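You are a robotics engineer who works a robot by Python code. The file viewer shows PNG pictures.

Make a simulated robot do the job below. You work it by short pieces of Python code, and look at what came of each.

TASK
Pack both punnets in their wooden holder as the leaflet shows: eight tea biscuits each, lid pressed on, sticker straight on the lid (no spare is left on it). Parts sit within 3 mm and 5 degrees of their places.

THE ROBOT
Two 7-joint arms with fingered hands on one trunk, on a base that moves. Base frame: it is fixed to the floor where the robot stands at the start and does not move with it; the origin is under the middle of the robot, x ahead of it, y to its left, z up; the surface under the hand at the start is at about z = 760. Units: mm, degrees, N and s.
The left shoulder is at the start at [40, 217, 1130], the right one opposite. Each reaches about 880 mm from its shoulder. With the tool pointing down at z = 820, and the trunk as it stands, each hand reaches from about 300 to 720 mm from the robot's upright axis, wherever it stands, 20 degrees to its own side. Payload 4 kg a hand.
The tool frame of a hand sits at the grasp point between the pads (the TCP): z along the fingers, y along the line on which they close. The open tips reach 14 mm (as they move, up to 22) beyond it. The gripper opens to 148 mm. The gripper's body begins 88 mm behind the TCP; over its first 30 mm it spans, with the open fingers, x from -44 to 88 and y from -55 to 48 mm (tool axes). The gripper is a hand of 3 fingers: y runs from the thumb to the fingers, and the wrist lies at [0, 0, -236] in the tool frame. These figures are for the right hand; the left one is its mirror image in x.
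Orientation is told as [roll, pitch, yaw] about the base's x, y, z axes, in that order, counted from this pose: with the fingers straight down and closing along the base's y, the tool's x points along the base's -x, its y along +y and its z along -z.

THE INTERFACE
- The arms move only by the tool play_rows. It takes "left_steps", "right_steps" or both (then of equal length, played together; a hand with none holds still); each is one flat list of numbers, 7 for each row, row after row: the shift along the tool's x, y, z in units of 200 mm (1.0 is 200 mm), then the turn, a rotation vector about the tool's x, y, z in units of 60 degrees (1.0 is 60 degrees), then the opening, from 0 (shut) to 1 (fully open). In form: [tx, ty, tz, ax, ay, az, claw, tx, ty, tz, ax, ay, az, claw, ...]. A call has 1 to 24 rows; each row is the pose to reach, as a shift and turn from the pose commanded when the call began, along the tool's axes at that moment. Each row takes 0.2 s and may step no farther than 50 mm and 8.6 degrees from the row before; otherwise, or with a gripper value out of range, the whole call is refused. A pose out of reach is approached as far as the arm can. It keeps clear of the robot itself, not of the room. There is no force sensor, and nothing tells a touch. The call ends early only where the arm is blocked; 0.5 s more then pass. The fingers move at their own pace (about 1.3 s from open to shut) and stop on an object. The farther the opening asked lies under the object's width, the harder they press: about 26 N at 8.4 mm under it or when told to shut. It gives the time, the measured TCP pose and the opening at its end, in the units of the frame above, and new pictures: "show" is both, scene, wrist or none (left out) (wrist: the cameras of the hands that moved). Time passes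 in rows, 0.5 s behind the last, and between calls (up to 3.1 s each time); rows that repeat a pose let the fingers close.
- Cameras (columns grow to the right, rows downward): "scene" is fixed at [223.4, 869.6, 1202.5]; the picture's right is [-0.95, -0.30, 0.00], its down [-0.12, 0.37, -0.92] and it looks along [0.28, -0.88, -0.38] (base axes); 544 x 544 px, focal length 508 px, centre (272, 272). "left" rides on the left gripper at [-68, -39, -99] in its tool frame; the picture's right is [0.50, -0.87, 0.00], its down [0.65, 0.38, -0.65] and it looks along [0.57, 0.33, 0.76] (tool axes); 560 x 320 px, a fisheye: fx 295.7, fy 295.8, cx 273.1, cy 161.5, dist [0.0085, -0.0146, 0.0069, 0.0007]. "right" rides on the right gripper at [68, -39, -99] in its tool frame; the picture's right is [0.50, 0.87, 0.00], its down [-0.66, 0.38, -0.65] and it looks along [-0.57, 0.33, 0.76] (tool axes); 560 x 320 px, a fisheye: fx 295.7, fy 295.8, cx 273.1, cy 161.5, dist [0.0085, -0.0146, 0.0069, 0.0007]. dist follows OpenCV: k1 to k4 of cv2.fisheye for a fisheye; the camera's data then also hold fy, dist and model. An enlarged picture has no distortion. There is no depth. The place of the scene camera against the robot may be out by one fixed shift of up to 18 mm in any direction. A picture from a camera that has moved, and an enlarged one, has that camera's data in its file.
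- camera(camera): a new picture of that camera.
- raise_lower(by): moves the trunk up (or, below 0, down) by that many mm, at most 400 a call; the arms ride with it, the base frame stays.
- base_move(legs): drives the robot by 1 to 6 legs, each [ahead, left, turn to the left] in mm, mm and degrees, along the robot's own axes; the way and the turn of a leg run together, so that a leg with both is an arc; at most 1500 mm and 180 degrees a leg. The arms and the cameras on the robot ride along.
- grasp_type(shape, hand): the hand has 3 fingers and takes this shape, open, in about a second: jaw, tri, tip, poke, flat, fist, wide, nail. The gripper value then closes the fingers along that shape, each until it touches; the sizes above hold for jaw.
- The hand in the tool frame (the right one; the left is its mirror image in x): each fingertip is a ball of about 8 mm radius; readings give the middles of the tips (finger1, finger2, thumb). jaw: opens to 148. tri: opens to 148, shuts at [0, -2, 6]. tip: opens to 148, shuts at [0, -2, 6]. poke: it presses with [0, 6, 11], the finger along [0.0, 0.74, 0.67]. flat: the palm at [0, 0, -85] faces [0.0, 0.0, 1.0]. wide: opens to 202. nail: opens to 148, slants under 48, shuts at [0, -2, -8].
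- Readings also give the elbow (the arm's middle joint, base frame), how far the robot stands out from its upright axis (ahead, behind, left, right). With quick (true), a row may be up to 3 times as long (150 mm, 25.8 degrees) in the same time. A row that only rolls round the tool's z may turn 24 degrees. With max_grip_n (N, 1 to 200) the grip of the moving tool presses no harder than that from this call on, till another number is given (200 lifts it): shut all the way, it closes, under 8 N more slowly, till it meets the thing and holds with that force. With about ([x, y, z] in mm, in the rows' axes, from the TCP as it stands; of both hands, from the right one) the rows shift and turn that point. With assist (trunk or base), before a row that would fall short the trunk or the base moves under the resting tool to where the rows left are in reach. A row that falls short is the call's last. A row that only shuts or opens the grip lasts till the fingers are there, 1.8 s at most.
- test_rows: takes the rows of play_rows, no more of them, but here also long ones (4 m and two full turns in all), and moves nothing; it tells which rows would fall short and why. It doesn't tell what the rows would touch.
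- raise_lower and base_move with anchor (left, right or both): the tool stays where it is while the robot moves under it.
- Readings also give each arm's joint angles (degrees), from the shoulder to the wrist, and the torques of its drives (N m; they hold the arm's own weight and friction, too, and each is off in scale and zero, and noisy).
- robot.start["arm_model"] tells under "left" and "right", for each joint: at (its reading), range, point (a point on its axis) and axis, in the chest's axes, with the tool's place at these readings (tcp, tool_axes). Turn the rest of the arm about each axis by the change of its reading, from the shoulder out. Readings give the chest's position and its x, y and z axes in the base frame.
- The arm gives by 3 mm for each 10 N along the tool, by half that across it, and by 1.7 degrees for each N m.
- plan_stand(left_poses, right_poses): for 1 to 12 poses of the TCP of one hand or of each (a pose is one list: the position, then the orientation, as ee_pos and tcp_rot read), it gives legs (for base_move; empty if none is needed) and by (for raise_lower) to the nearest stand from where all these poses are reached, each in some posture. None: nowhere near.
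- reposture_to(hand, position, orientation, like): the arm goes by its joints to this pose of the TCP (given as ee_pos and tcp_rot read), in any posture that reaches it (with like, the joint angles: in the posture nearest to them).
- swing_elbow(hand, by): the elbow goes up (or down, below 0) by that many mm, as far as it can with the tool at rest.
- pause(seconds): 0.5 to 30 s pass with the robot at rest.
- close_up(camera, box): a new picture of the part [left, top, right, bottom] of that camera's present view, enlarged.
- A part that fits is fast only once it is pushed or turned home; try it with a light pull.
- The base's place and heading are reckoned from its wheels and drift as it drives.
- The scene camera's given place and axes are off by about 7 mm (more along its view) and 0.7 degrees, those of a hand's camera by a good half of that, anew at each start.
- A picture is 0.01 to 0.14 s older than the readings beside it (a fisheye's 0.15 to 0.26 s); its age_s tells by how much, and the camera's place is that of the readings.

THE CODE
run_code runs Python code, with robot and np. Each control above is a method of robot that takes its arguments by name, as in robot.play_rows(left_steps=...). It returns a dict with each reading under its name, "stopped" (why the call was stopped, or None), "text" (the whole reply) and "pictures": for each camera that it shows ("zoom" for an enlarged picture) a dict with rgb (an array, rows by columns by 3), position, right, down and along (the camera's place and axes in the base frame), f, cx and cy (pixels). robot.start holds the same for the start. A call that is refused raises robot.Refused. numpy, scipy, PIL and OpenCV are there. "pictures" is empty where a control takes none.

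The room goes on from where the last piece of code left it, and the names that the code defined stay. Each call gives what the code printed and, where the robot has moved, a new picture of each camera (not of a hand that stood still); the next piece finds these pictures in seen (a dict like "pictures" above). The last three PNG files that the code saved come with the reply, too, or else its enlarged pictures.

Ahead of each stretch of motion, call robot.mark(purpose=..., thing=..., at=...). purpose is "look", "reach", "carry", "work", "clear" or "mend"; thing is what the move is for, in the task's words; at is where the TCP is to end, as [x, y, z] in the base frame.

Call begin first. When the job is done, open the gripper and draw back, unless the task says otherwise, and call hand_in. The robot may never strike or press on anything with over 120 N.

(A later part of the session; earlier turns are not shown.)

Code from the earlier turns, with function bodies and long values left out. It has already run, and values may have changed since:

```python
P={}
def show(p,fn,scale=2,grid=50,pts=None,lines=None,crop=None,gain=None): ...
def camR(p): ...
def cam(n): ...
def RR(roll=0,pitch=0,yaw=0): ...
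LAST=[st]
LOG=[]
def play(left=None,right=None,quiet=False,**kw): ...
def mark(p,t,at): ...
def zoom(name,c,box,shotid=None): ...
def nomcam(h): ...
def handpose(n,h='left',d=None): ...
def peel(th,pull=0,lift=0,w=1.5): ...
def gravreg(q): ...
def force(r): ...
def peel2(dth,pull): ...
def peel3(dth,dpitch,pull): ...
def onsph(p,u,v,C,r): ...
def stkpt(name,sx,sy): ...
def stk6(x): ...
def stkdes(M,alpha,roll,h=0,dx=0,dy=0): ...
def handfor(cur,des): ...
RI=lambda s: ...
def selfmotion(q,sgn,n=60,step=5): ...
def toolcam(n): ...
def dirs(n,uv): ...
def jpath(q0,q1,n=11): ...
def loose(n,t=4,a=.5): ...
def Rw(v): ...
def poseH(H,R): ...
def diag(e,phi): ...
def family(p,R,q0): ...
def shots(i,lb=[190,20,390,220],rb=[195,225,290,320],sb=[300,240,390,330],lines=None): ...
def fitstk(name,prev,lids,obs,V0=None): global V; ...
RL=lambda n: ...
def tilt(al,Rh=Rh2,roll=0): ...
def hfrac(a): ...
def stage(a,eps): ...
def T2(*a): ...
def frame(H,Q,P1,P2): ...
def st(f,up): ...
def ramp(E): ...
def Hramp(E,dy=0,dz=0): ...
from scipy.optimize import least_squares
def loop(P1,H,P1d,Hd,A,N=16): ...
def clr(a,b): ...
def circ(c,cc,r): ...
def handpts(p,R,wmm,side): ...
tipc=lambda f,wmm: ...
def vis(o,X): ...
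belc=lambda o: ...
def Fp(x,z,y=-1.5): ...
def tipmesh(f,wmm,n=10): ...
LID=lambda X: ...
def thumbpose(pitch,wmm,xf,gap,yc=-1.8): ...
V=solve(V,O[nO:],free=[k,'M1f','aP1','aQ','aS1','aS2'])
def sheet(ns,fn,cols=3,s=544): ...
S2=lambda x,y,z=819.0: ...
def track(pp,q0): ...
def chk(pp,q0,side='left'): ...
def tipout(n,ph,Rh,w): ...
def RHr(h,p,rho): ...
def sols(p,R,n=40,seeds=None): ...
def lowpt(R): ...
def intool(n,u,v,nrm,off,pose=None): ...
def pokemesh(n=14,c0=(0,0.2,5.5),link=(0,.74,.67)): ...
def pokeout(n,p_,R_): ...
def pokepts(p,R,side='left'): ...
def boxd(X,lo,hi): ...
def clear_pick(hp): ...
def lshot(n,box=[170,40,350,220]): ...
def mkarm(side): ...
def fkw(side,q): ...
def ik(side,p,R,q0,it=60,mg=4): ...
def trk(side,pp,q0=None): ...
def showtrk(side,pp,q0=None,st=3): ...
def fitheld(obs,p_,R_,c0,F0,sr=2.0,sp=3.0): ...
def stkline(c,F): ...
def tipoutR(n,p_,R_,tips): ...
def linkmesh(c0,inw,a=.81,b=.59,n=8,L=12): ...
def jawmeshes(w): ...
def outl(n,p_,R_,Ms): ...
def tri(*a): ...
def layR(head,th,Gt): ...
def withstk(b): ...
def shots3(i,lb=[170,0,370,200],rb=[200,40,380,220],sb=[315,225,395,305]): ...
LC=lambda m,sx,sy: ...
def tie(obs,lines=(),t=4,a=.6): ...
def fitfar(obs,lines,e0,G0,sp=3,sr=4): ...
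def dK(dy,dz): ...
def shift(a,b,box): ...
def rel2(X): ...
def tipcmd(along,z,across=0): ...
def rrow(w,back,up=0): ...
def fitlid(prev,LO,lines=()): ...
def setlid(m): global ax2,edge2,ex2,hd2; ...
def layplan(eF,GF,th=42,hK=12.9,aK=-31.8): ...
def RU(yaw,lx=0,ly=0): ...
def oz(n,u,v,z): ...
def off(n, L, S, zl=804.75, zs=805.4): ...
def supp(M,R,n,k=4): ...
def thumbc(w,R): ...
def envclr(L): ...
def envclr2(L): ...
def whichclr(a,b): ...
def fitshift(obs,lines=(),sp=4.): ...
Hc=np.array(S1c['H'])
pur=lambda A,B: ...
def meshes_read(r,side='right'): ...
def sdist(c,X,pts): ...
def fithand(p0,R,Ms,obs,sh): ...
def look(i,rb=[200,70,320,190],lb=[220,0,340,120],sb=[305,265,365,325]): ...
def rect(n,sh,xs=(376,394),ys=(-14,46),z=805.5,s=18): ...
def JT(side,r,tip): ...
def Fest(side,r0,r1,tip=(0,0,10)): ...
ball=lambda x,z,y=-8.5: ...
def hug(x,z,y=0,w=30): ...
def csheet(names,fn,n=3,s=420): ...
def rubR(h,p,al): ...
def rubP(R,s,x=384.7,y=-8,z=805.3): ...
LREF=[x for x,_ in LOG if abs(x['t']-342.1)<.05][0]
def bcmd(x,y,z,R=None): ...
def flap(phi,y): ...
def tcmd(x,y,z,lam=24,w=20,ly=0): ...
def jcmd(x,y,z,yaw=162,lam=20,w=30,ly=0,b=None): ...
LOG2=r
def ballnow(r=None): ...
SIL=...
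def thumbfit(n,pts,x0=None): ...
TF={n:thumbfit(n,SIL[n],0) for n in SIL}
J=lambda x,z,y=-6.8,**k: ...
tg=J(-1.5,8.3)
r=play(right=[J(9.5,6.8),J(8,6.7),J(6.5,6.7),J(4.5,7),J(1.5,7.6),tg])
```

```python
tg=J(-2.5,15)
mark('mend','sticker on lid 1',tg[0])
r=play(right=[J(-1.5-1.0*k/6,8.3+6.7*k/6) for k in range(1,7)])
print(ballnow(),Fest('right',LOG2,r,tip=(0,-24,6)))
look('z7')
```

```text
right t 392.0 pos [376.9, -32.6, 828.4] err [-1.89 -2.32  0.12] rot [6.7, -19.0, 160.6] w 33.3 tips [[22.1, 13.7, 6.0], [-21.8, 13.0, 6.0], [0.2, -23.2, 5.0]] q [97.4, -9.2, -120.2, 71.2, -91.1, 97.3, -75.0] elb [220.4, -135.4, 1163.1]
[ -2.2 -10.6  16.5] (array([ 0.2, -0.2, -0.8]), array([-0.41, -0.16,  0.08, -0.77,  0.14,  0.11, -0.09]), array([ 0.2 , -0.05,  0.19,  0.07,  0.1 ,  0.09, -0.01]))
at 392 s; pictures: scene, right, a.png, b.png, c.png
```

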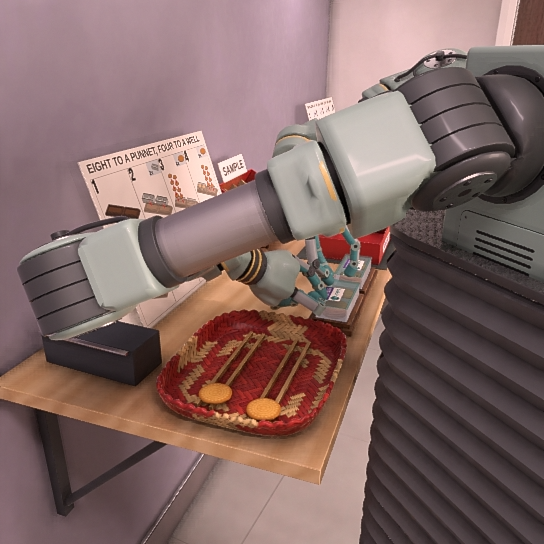

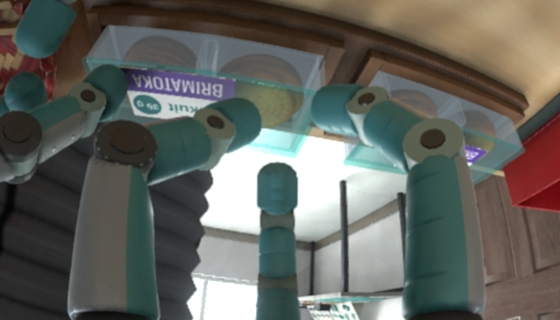

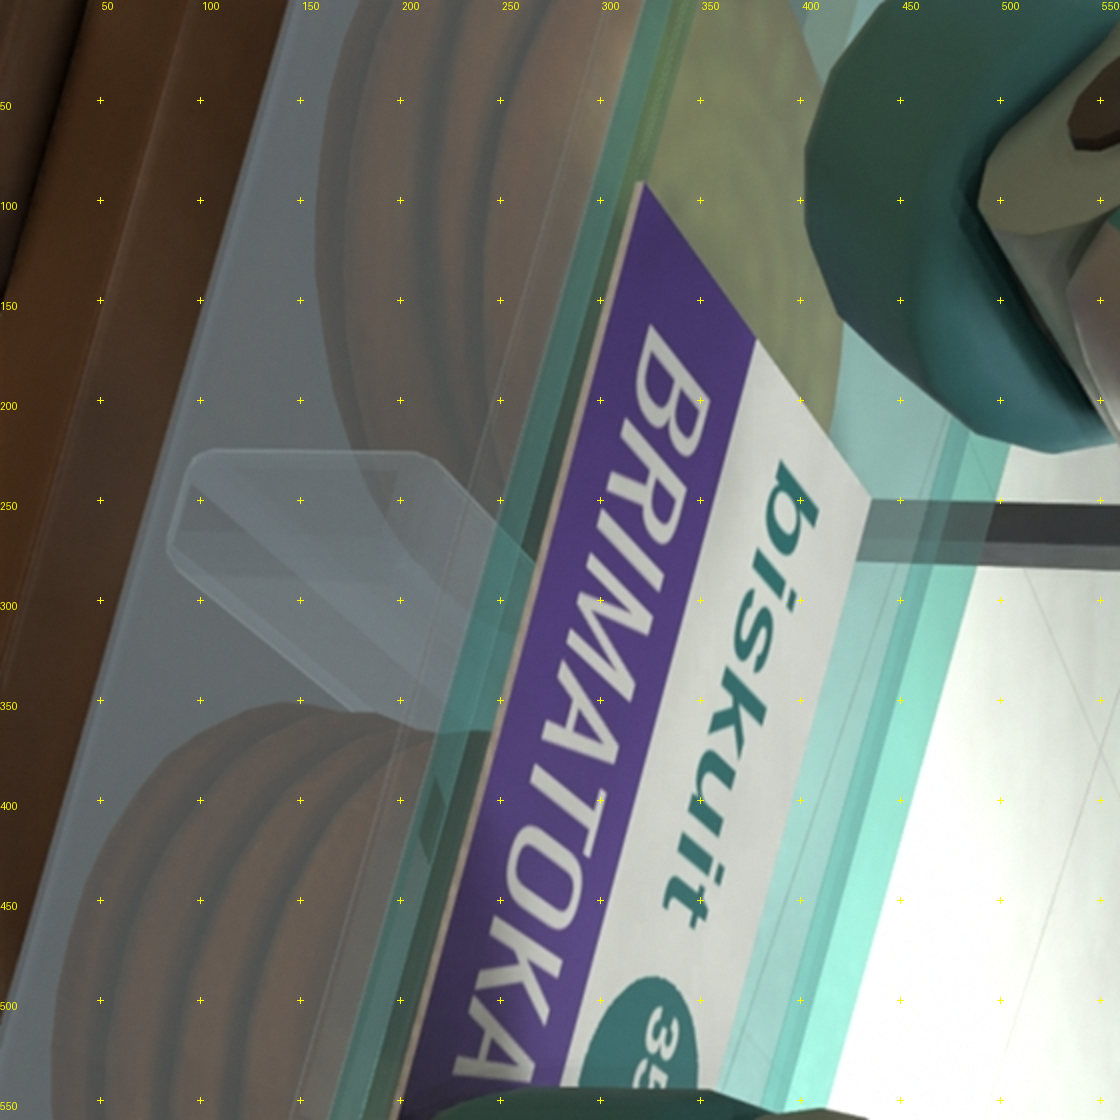

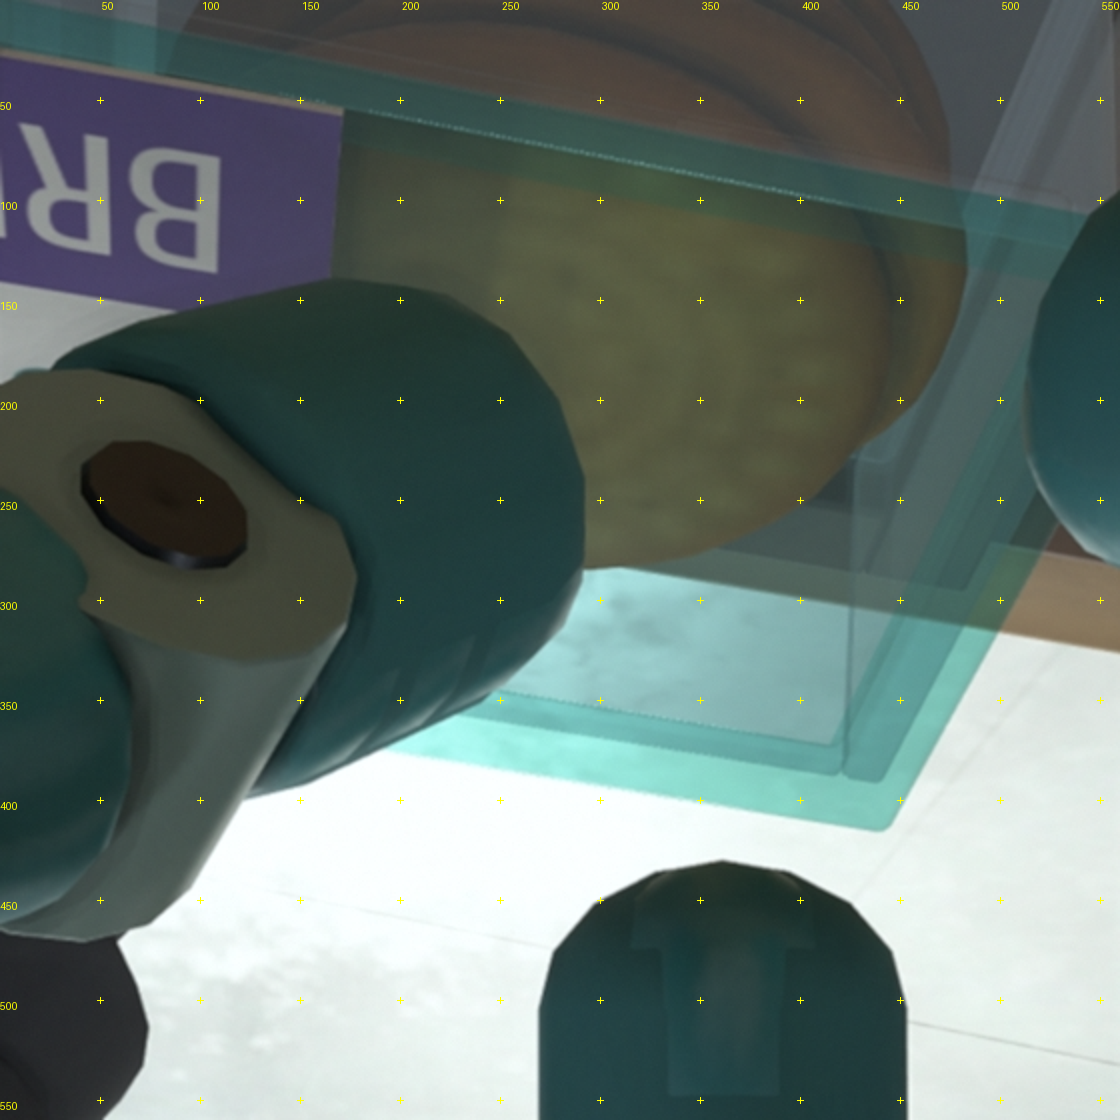

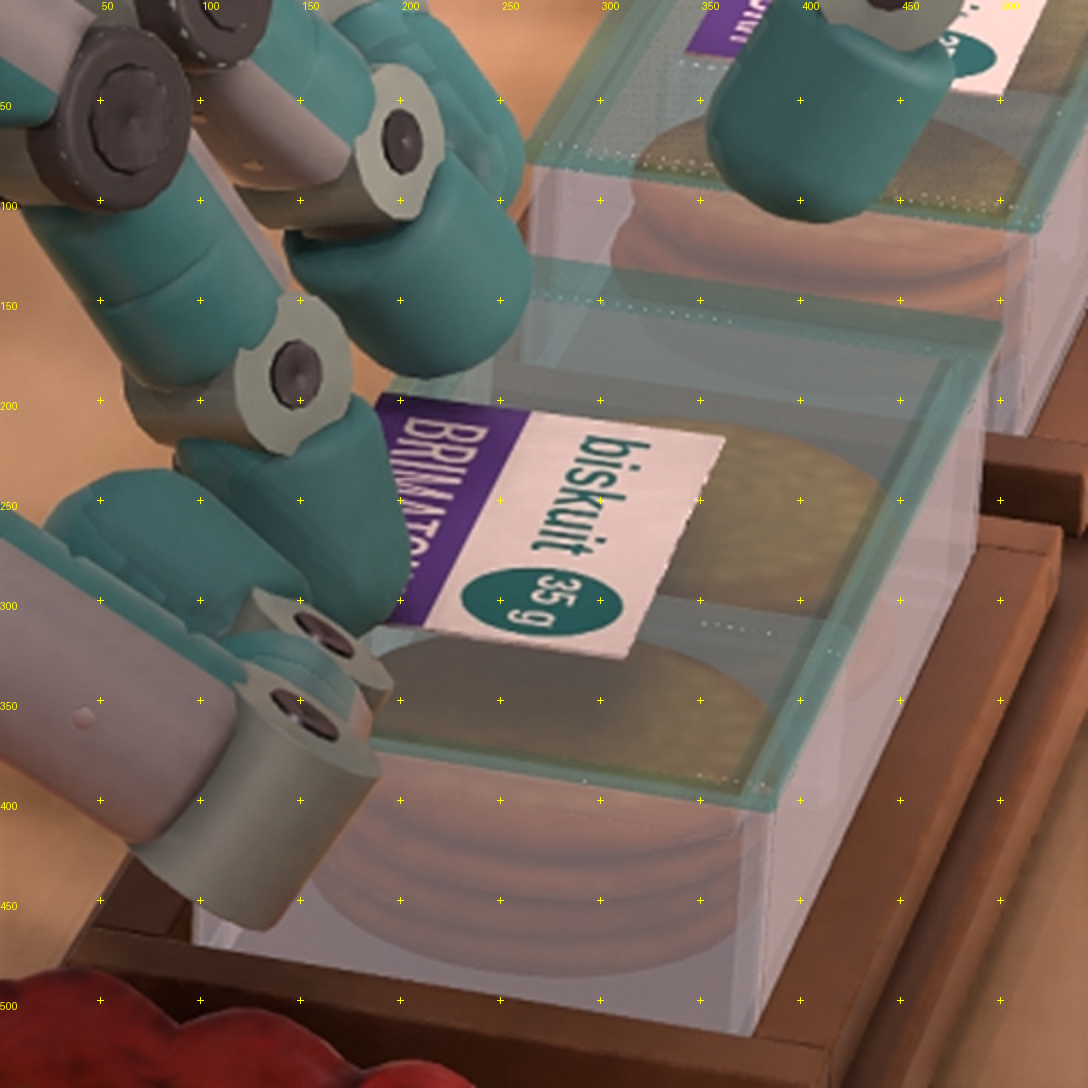

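```python
print(len(LOG))
prev=None
for r,c in LOG:
    if 'right_shape' not in r: continue
    s=(r['left_shape'],r['right_shape'])
    if s!=prev: print(r['t'],s,r['left_ee_pos'],r['right_ee_pos']); prev=s
print()
for r,c in LOG:
    if 'left_shape' in r and 195<r['t']<300:
        print(r['t'],r['left_shape'],r['left_width'],r['left_ee_pos'],'cmd',np.round(c['left'][0],1),r['left_tcp_rot'],r['left_fingertips'][2])
```

```text
160
3.8 ('jaw', 'jaw') [362.7, 265.4, 1058.9] [464.7, 9.2, 850.6]
244.2 ('nail', 'jaw') [406.1, -74.9, 861.1] [352.1, 16.2, 833.5]
251.4 ('jaw', 'jaw') [404.3, -14.3, 828.8] [344.7, 40.9, 828.5]
288.9 ('poke', 'jaw') [738.1, 352.1, 778.7] [271.2, -31.9, 845.5]
358.5 ('poke', 'poke') [376.3, 32.5, 816.1] [401.2, -20.8, 801.7]
372.5 ('poke', 'jaw') [386.2, 53.4, 815.5] [383.3, -7.7, 818.7]

195.9 jaw 31.0 [620.0, 298.8, 921.6] cmd [622. 300. 922.] [7.3, -12.9, 179.8] [0.0, -23.1, 5.4]
198.9 jaw 31.1 [620.0, 299.3, 921.3] cmd [622. 300. 922.] [7.4, -12.8, 179.9] [0.0, -23.1, 5.4]
205.9 jaw 31.1 [624.8, 303.2, 957.2] cmd [624. 303. 958.] [7.1, -12.9, 180.0] [0.0, -23.1, 5.4]
211.0 jaw 31.1 [335.1, 57.9, 898.7] cmd [336.4  57.3 899.4] [8.6, -15.9, 155.7] [0.0, -23.1, 5.4]
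213.2 jaw 31.1 [351.5, 51.8, 888.2] cmd [352.2  52.2 888.8] [8.4, -16.2, 128.9] [0.0, -23.1, 5.4]
216.3 jaw 30.1 [360.7, -8.5, 864.8] cmd [361.3  -8.3 864.7] [-17.3, -44.4, 141.8] [0.0, -23.1, 5.4]
219.8 jaw 31.4 [376.8, -26.3, 849.3] cmd [376.9 -25.7 849. ] [31.9, -38.9, 55.2] [0.0, -23.1, 5.4]
221.9 jaw 31.4 [362.8, 21.4, 892.0] cmd [363.2  21.6 891.8] [4.1, -31.9, 61.6] [0.0, -23.1, 5.4]
225.5 jaw 31.4 [394.2, -19.6, 843.4] cmd [395.4 -20.1 843.8] [5.8, -6.4, 26.3] [0.0, -23.1, 5.4]
227.6 jaw 31.4 [396.1, -22.8, 835.4] cmd [396.8 -22.7 835.6] [5.6, -6.4, 36.5] [0.0, -23.1, 5.4]
231.9 jaw 31.4 [396.9, -22.7, 831.6] cmd [396.7 -22.6 832.4] [5.8, -6.3, 36.3] [0.0, -23.1, 5.4]
236.7 jaw 30.7 [401.3, -27.3, 812.7] cmd [400.1 -27.5 810.2] [30.5, 10.4, 37.6] [0.0, -23.1, 5.4]
240.2 jaw 31.1 [415.3, -105.5, 885.3] cmd [ 415. -105.  885.] [0.0, -28.0, 94.9] [0.0, -23.1, 5.4]
244.2 nail 21.8 [406.1, -74.9, 861.1] cmd [405. -75. 862.] [0.0, -28.0, 94.9] [0.3, -19.2, -8.4]
246.7 nail 22.1 [469.0, -24.0, 878.1] cmd [468. -25. 878.] [60.5, -26.7, 104.2] [0.3, -19.2, -8.4]
251.4 jaw 24.9 [404.3, -14.3, 828.8] cmd [402.8 -15.5 829.2] [60.5, -26.7, 104.2] [-0.2, -19.8, 4.9]
253.1 jaw 24.9 [394.9, -16.0, 828.9] cmd [395.2 -15.9 827.8] [60.5, -26.7, 104.2] [-0.2, -19.8, 4.9]
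255.1 jaw 24.9 [388.2, -13.8, 837.8] cmd [388.5 -15.4 837.3] [60.5, -26.7, 104.2] [-0.2, -19.8, 4.9]
260.2 jaw 13.0 [376.0, -9.9, 823.9] cmd [375.9 -10.1 823.8] [4.4, -2.8, 120.0] [0.0, -15.0, 5.5]
264.4 jaw 11.1 [363.3, 13.3, 821.2] cmd [363.2  13.5 815.7] [-0.3, 0.1, 120.4] [-0.5, -15.1, 7.1]
269.9 jaw 21.5 [641.0, 393.6, 869.2] cmd [640.2 393.6 869.6] [2.6, -69.1, -108.5] [-0.3, -19.3, 6.8]
272.2 jaw 21.5 [688.1, 371.1, 823.0] cmd [688.7 371.3 823.7] [-2.5, -83.8, -89.5] [-0.3, -19.3, 6.8]
274.8 jaw 0.0 [686.6, 344.9, 822.2] cmd [687.1 346.5 821.8] [-2.5, -83.8, -89.5] [-0.4, -3.9, 3.8]
276.3 jaw 0.0 [690.7, 346.3, 833.3] cmd [690.6 345.  833.8] [-3.2, -83.7, -89.0] [-0.4, -3.9, 3.8]
277.5 jaw 0.0 [696.1, 347.6, 849.5] cmd [696.1 345.  849.8] [-2.3, -83.8, -89.8] [-0.4, -3.9, 3.8]
279.1 jaw 0.0 [699.0, 347.1, 883.8] cmd [699.1 347.5 883.8] [-2.7, -83.8, -89.3] [-0.4, -3.9, 3.8]
283.7 jaw 0.0 [668.2, 391.1, 850.2] cmd [668. 392. 850.] [-40.4, -24.1, -3.9] [-0.4, -3.9, 3.8]
288.9 poke 0.0 [738.1, 352.1, 778.7] cmd [737.2 352.4 779.4] [-38.3, 0.1, 43.1] [0.7, 0.4, 5.2]
290.1 poke 0.0 [737.2, 350.8, 772.6] cmd [738.  350.4 766.4] [-38.9, -0.1, 43.1] [0.7, 0.4, 5.2]
291.6 poke 0.0 [734.6, 353.3, 790.1] cmd [735.  353.4 789.4] [-38.4, 0.1, 43.2] [0.7, 0.4, 5.2]
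293.9 poke 0.0 [621.0, 341.2, 890.7] cmd [620. 340. 890.] [-38.3, 0.3, 18.1] [-0.2, -1.1, 6.8]
299.6 poke 0.0 [415.4, 8.5, 937.8] cmd [415.9   9.4 937.3] [-38.5, 0.1, -74.9] [-0.1, 0.1, 6.3]
at 392 s; pictures: none, as the robot has not moved
```

```python
zoom('rz8','right',[75,45,135,105]); zoom('sz8','scene',[312,288,342,318]); zoom('lz8','left',[200,90,300,190])
for n,fn in zip('rsl',['a.png','b.png','c.png']): show(cam(n+'z8'),fn,scale=2,grid=50)
r=LAST[0]; R=RR(*r['left_tcp_rot']); print(np.array(r['left_ee_pos'])+R@np.array(r['left_fingertips'][2]), Fest('left',LREF,r))
```

```text
[382.16  48.52 811.49] (array([ 4.6, 17.4, 34.1]), array([-12.77,  -3.64,  -6.9 ,  -5.77,  -3.66,  -0.27,   0.04]), array([-8.87, -3.63, -8.82, -6.86, -3.44, -0.28, -0.  ]))
at 392 s; pictures: a.png, b.png, c.png
```

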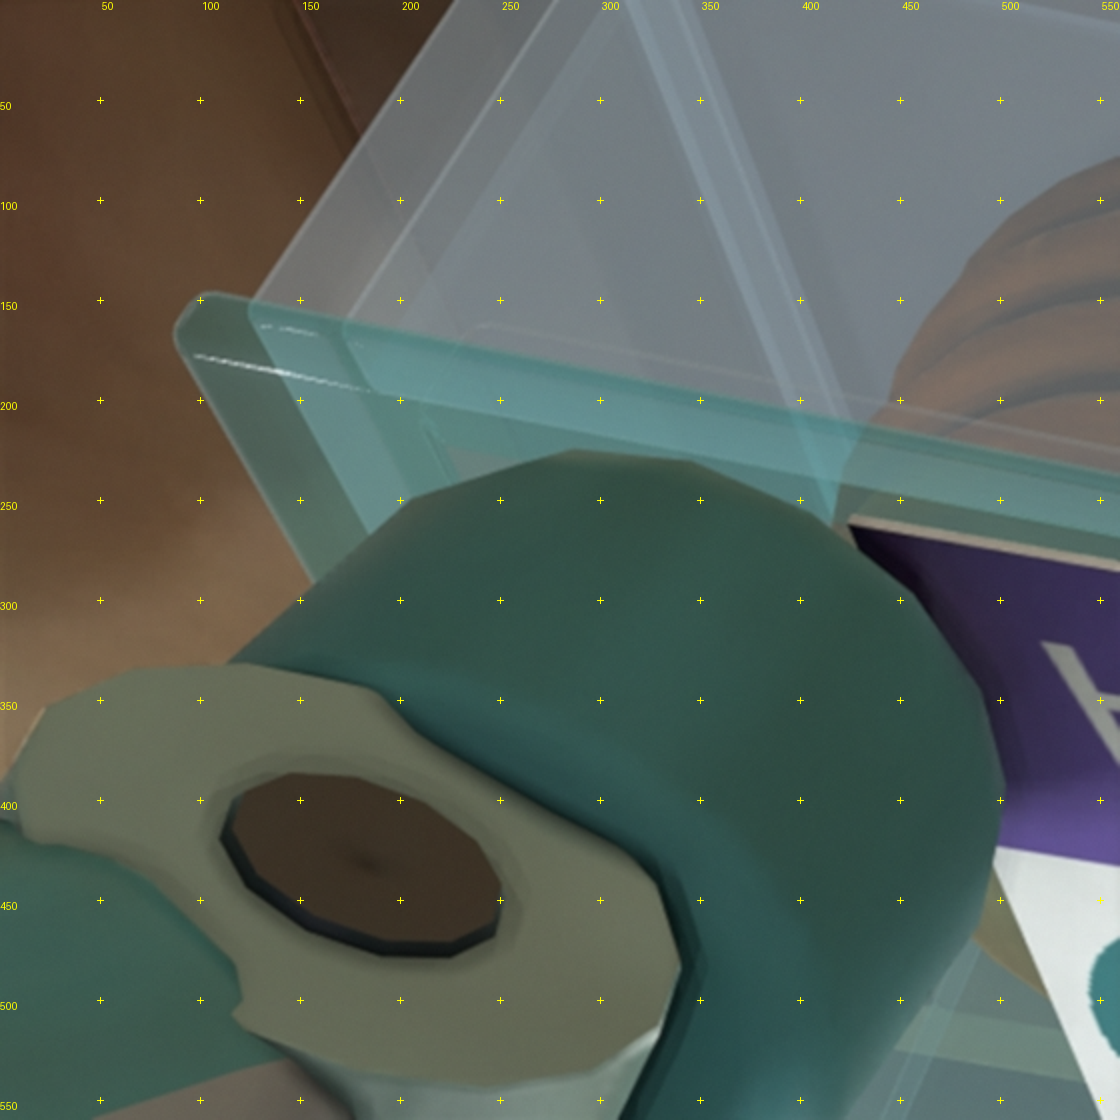

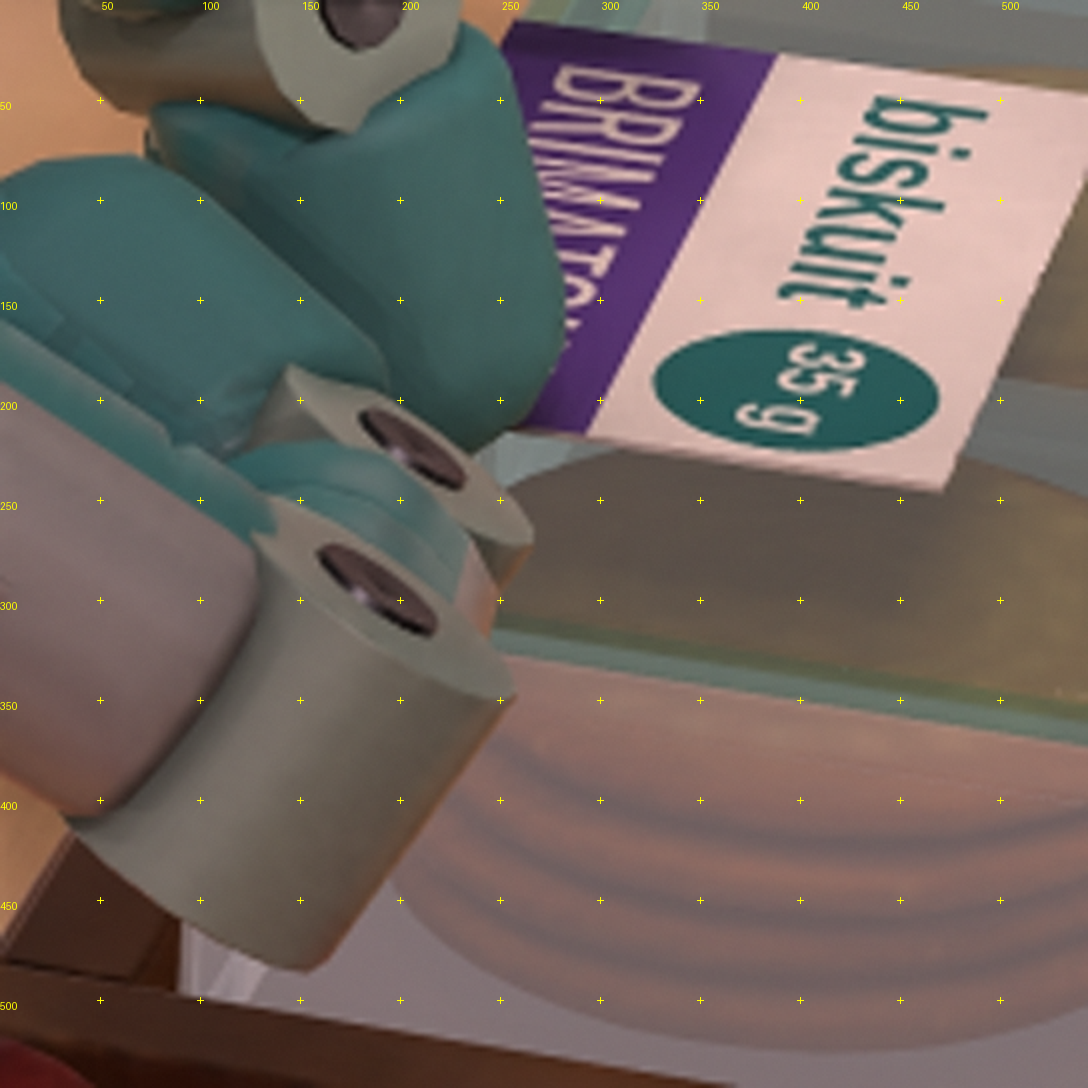

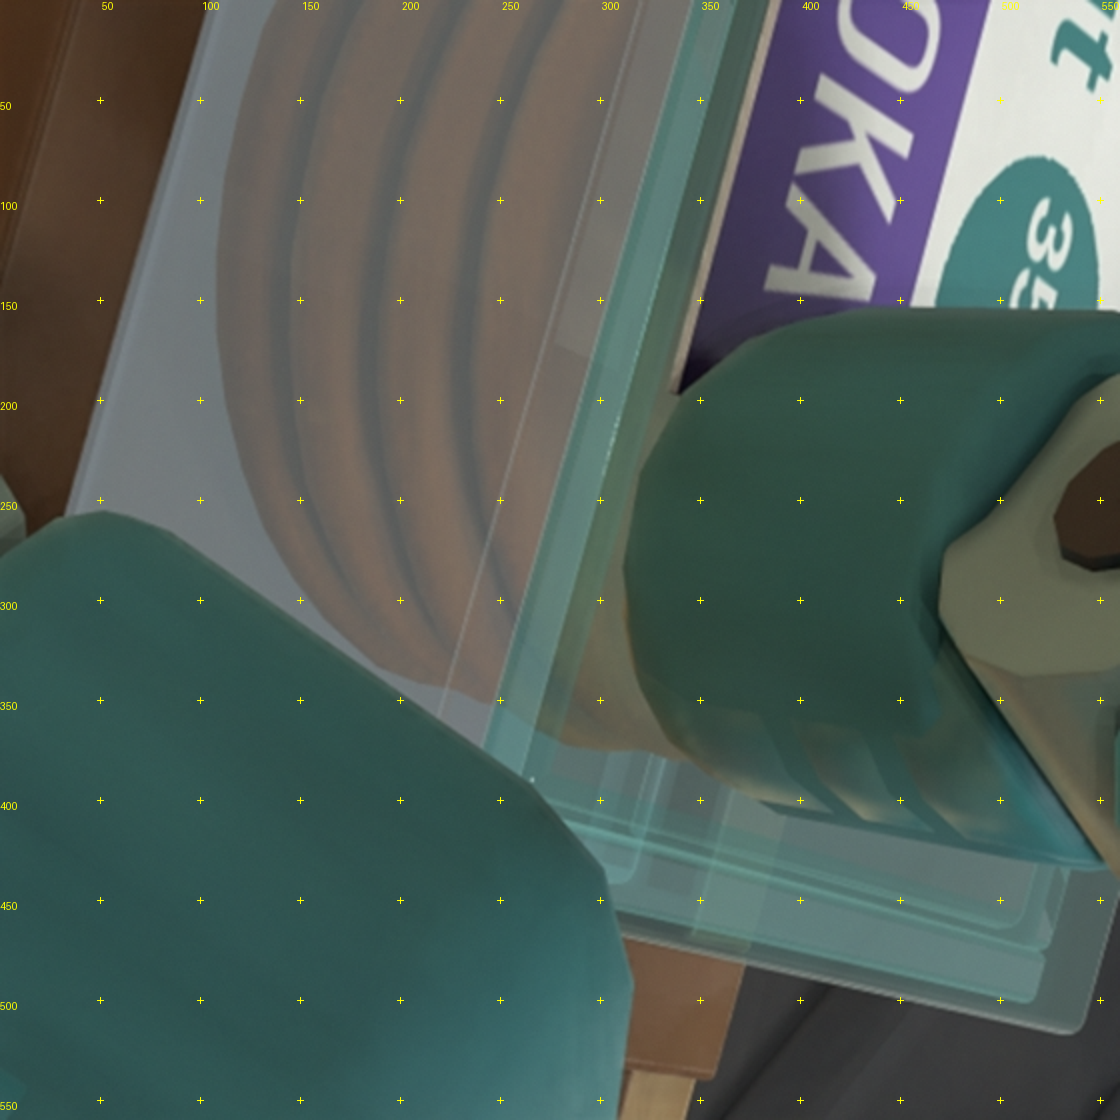

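```python
zoom('rz9','right',[218,62,258,102]); zoom('lz9','left',[268,2,308,42])
for n,fn in zip('rl',['a.png','b.png']): show(cam(n+'z9'),fn,scale=2,grid=50,gain=2.0); c=cam(n+'z9'); d=c['position']-Hc; print(n,d.round(1),np.linalg.norm(d),c['f'],np.degrees(np.arctan2(d[2],d[0])))
```

```text
r [96.  -5.1 88.5] 130.7046173688841 2089.0 42.68049770207841
l [107.6  66.8  69.9] 144.60257123044488 2089.0 33.02109334677209
at 392 s; pictures: a.png, b.png
```

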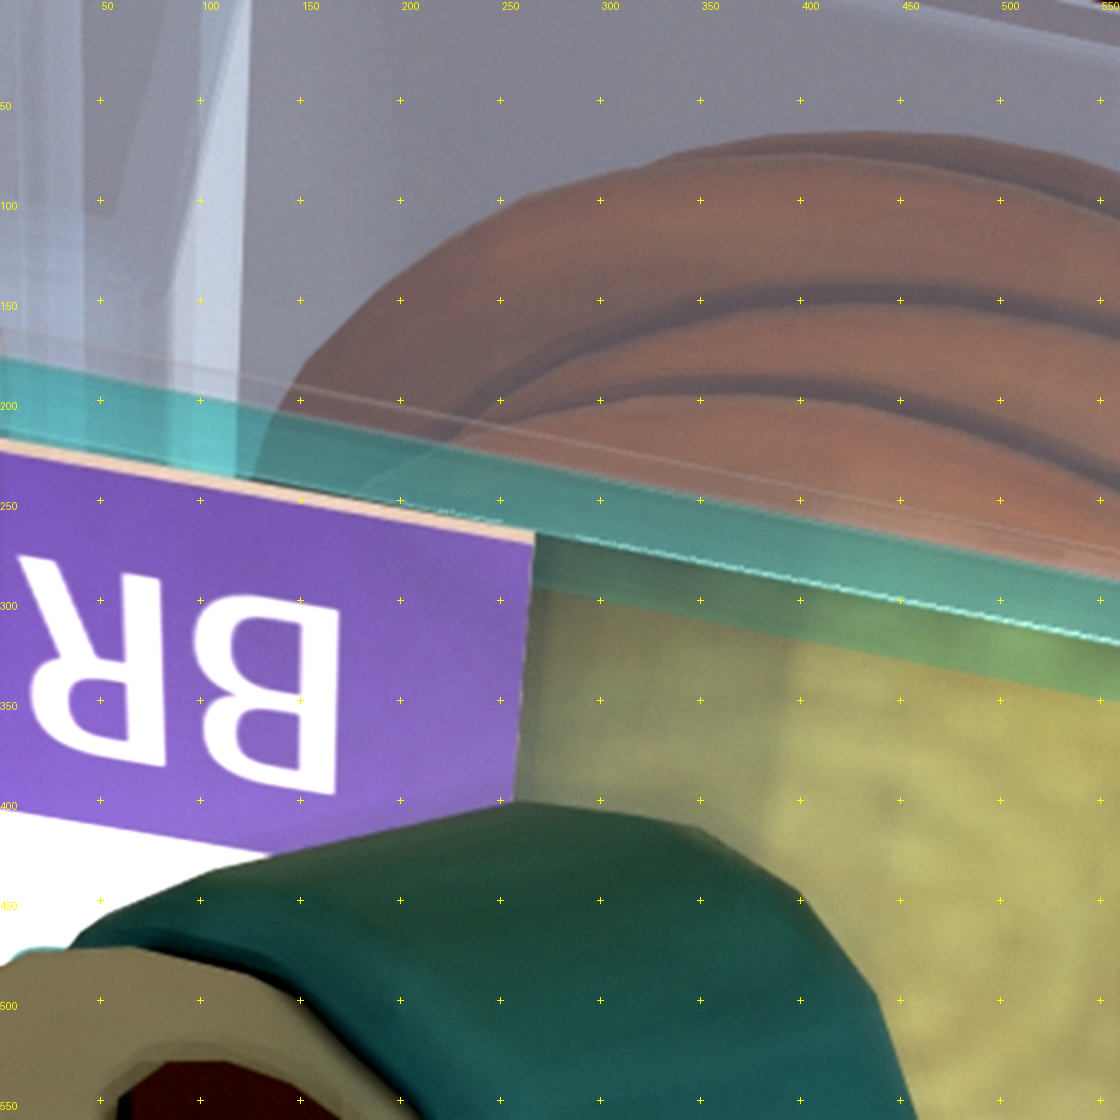

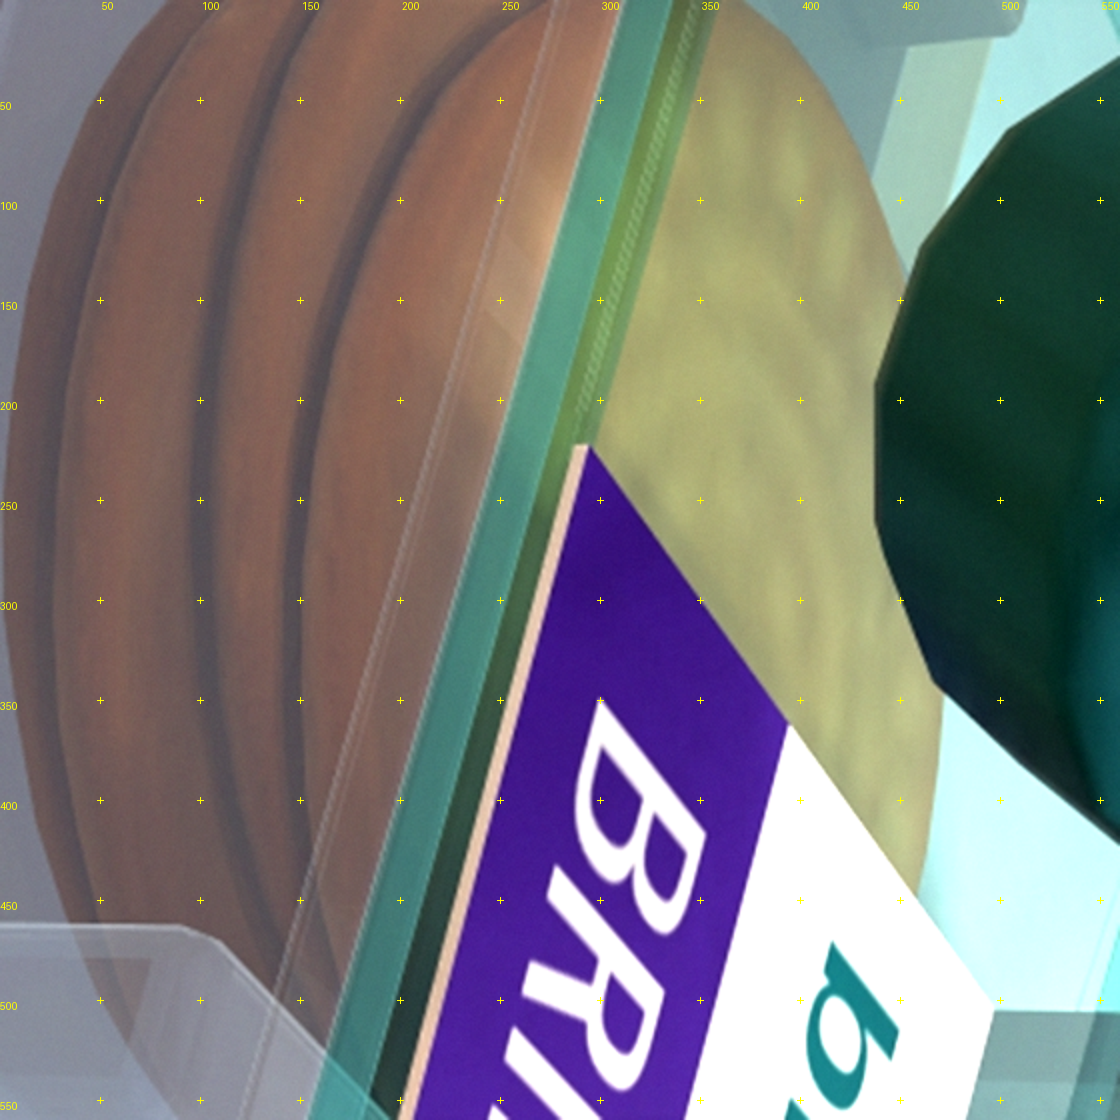

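```python
r=LAST[0]; Lp=pokepts(np.array(r['left_ee_pos']),RR(*r['left_tcp_rot']))
def chk2(c):
    H=handpts(c[0],c[1],c[2]*148,'right'); D=np.linalg.norm(H[:,None,:3]-Lp[None,:,:3],axis=2)-H[:,None,3]-Lp[None,:,3]; i,j=np.unravel_index(D.argmin(),D.shape)
    q,e,_=ik('right',c[0],c[1],LAST[0]['right_joint angles'])
    f2=c[0]+c[1]@np.array([-.866*(8+c[2]*74),.5*(8+c[2]*74),6])-[384.4,0,804.6]
    return 'clr %.1f (%d,%d) f2 %s q %s e%.1f'%(D.min(),i,j,f2.round(1),q.round(0),e)
for yaw,ly in [(162,0),(172,0),(182,0),(182,-5),(182,-8)]:
    for x,z in [(8,6),(-6,17),(-3.5,10)]:
        print(yaw,ly,x,z,chk2(jcmd(x,-8,z,yaw=yaw,w=34,ly=ly)))
for yaw,lam in [(150,16),(120,10),(90,5)]: print(yaw,chk2(jcmd(-3.5,-3,10,yaw=yaw,lam=lam,w=30)))
```

```text
162 0 8 6 clr 12.0 (7,7) f2 [-20.1 -36.7  17.4] q [  96.  -11. -120.   67.  -91.   98.  -77.] e0.0
162 0 -6 17 clr 8.6 (7,7) f2 [-34.1 -36.7  28.4] q [  98.   -8. -119.   73.  -91.   97.  -74.] e0.0
162 0 -3.5 10 clr 8.1 (7,7) f2 [-31.6 -36.7  21.4] q [  97.   -9. -120.   72.  -91.   97.  -74.] e0.0
172 0 8 6 clr 8.4 (7,7) f2 [-15.  -41.8  15.5] q [  96.  -11. -121.   66.  -91.   98.  -88.] e0.0
172 0 -6 17 clr 7.7 (7,7) f2 [-29.  -41.8  26.5] q [  98.   -9. -120.   71.  -91.   97.  -85.] e0.0
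172 0 -3.5 10 clr 6.3 (7,7) f2 [-26.5 -41.8  19.5] q [  97.  -10. -120.   70.  -91.   97.  -85.] e0.0
182 0 8 6 clr 6.5 (7,7) f2 [ -9.  -45.9  13.4] q [  96.  -12. -121.   64.  -91.   98.  -99.] e0.0
182 0 -6 17 clr 8.9 (7,7) f2 [-23.  -45.9  24.4] q [  97.  -10. -120.   70.  -91.   97.  -96.] e0.0
182 0 -3.5 10 clr 6.7 (7,7) f2 [-20.5 -45.9  17.4] q [  97.  -10. -120.   69.  -91.   97.  -96.] e0.0
182 -5 8 6 clr 11.6 (7,7) f2 [-10.1 -45.8  10.2] q [  94.  -10. -119.   63.  -89.   98. -102.] e0.0
182 -5 -6 17 clr 14.1 (7,7) f2 [-24.1 -45.8  21.2] q [  96.   -7. -118.   69.  -89.   97.  -98.] e0.0
182 -5 -3.5 10 clr 11.7 (7,7) f2 [-21.6 -45.8  14.2] q [  95.   -8. -119.   67.  -89.   97.  -99.] e0.0
182 -8 8 6 clr 14.8 (7,7) f2 [-10.8 -45.6   8.4] q [  93.   -9. -118.   62.  -87.   98. -103.] e0.0
182 -8 -6 17 clr 17.3 (7,7) f2 [-24.8 -45.6  19.4] q [  95.   -6. -117.   68.  -87.   97. -100.] e0.0
182 -8 -3.5 10 clr 14.9 (7,7) f2 [-22.3 -45.6  12.4] q [  94.   -7. -118.   67.  -88.   97. -100.] e0.0
150 clr 6.3 (7,7) f2 [-34.6 -22.6  19.9] q [  98.   -6. -117.   79.  -93.   91.  -55.] e0.0
120 clr 21.0 (7,7) f2 [-40.6  -2.7  17.3] q [  98.   -2. -115.   90.  -98.   85.  -14.] e0.0
90 clr 24.1 (24,0) f2 [-35.8  17.2  13.4] q [  98.   -0. -113.   97. -103.   81.   25.] e0.0
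at 392 s; pictures: none, as the robot has not moved
```

```python
K=lambda x,z,y=-7.5,yaw=182,w=38,**k: jcmd(x,y,z,yaw=yaw,w=w,**k)
pp=[K(0,15.5,yaw=165),K(5,15,yaw=170),K(10,13.5,yaw=175),K(13,10.5,yaw=179),K(13.5,7.8),K(12.5,6.6),K(11,6.5),K(9.5,6.5),K(8,6.5),K(6.5,6.6),K(4,7.0),K(0.5,7.7),K(-3,8.4),K(-5.5,8.9)]
mark('mend','sticker on lid 1',pp[-1][0])
r=play(right=pp)
print(ballnow(),Fest('right',LOG2,r,tip=(0,-27,6)))
look('z10')
```

```text
right t 395.4 pos [396.5, -37.9, 817.9] err [12.56 -3.72 -1.32] rot [0.3, -18.0, -179.7] w 38.0 tips [[24.0, 14.3, 6.6], [-23.6, 14.0, 5.4], [0.1, -27.6, 5.9]] q [96.3, -9.7, -120.4, 68.5, -91.8, 95.4, -93.9] elb [224.0, -134.3, 1157.3]
[ 10.2 -10.3   7.5] (array([26.3,  1.3, -2.5]), array([-2.98,  2.05, -5.2 ,  8.24,  2.05,  4.87, -0.74]), array([-4.88,  1.76, -4.88,  6.62,  2.06,  5.  , -0.69]))
at 395 s; pictures: scene, right, a.png, b.png, c.png
```

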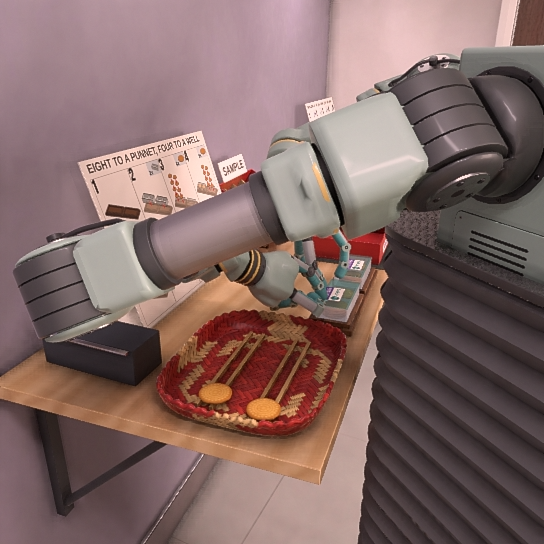

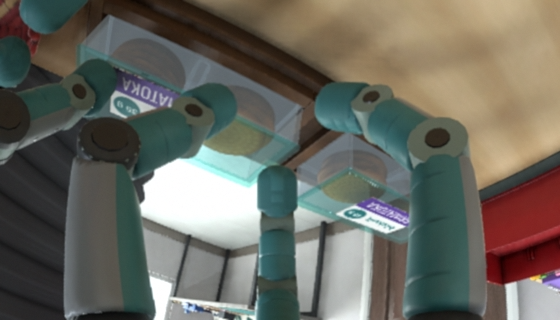

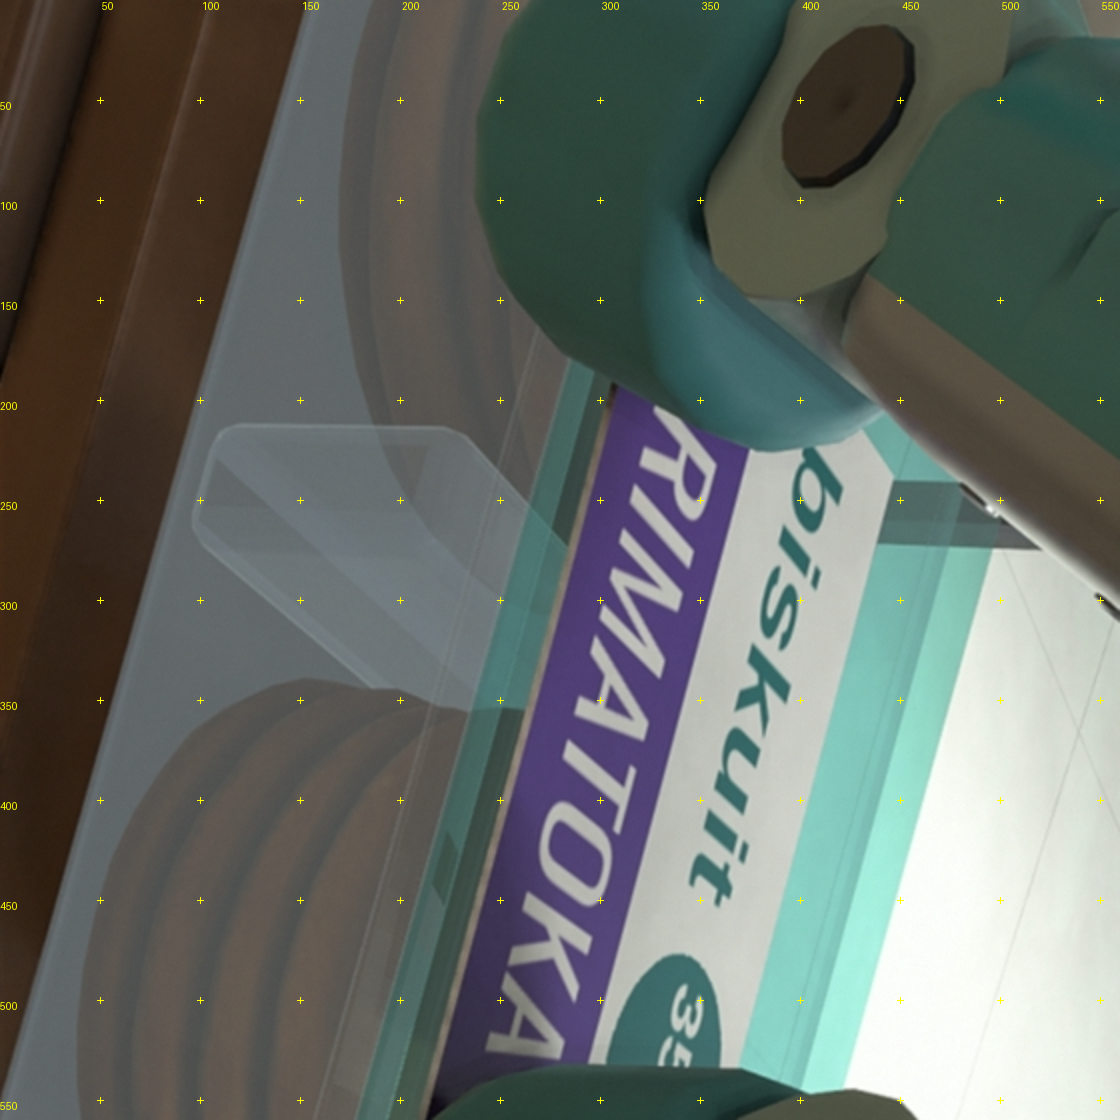

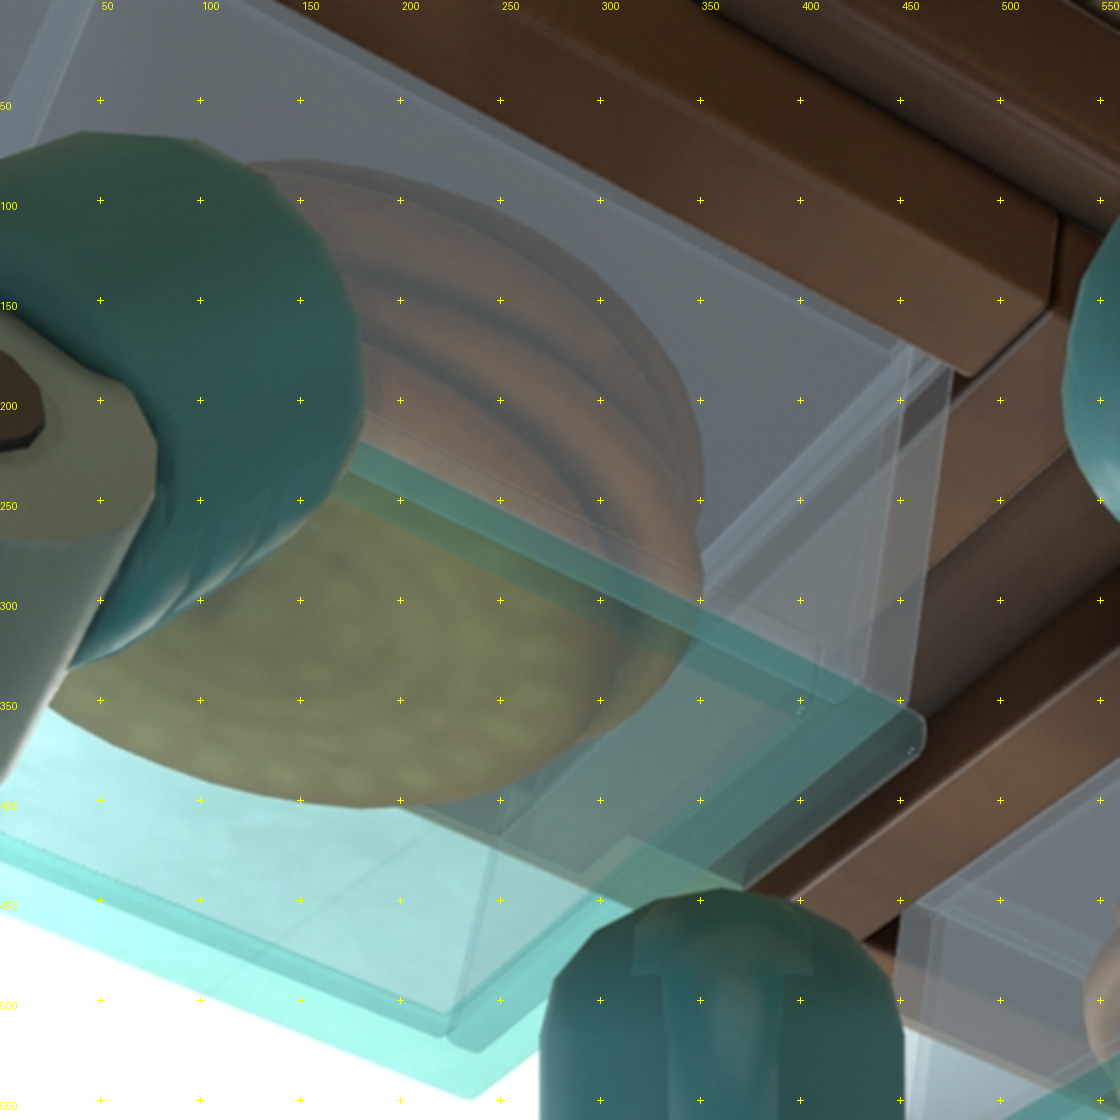

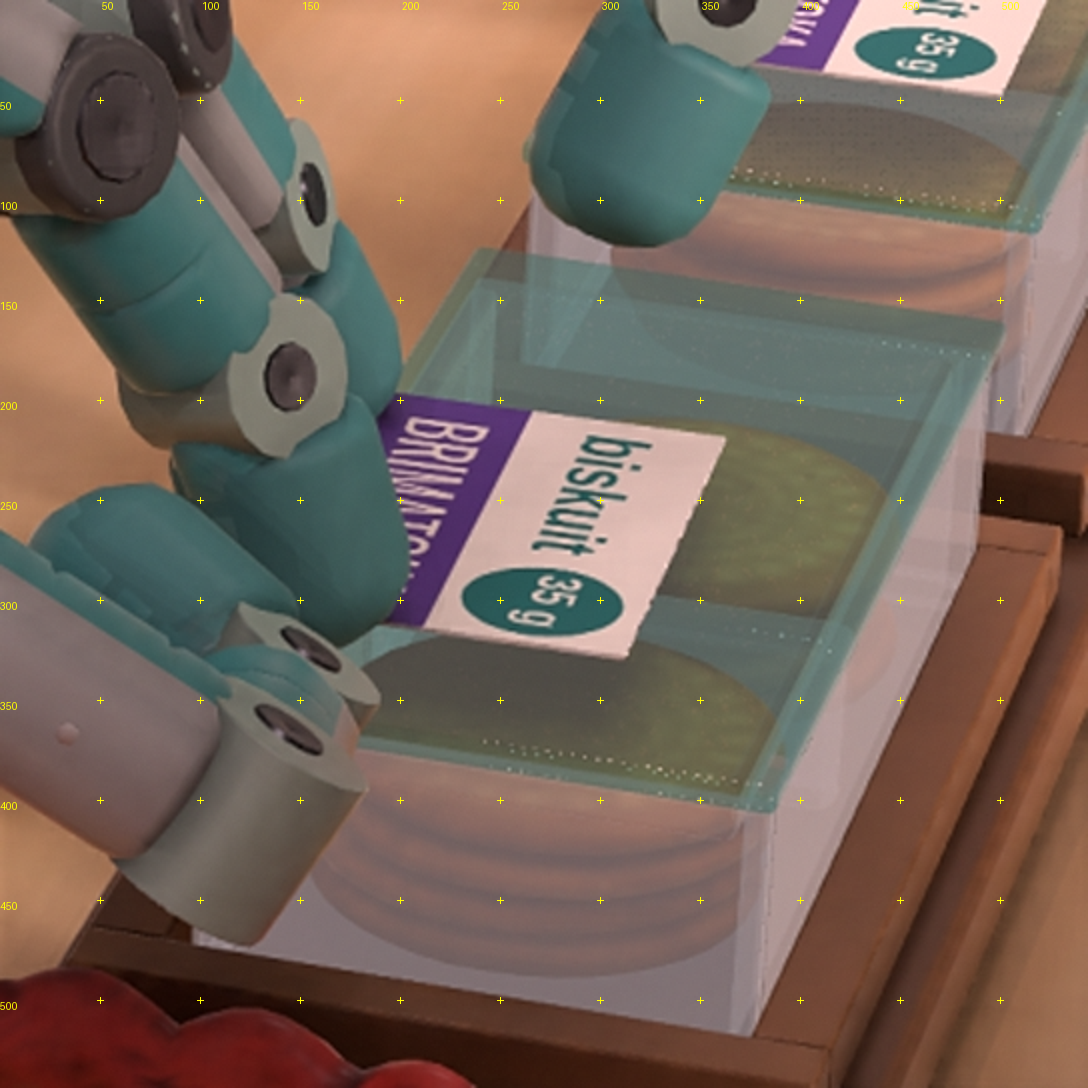

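```python
mark('mend','sticker on lid 1',K(-5.5,17)[0])
SH=[]
for zs in ([10.3,11.7,13],[14,15],[16,17],[18,19]):
    r=play(right=[K(-5.5,z) for z in zs],quiet=True,show='wrist'); b=ballnow(); SH.append(r['pictures']['right'])
    print(r['t'],zs[-1],b,r['right_fingertips'][2],Fest('right',LOG2,r,tip=(0,-27,6))[0])
    if b[0]<5: break
look('z11')
```

```text
396.4 13 [ 10.2 -10.2   7.4] [0.1, -29.1, 6.5] [ 27.3   1.3 -10. ]
397.4 15 [ -2.9 -11.1  16.3] [0.5, -25.2, 4.5] [0.8 1.  3.4]
at 397 s; pictures: scene, right, a.png, b.png, c.png
```

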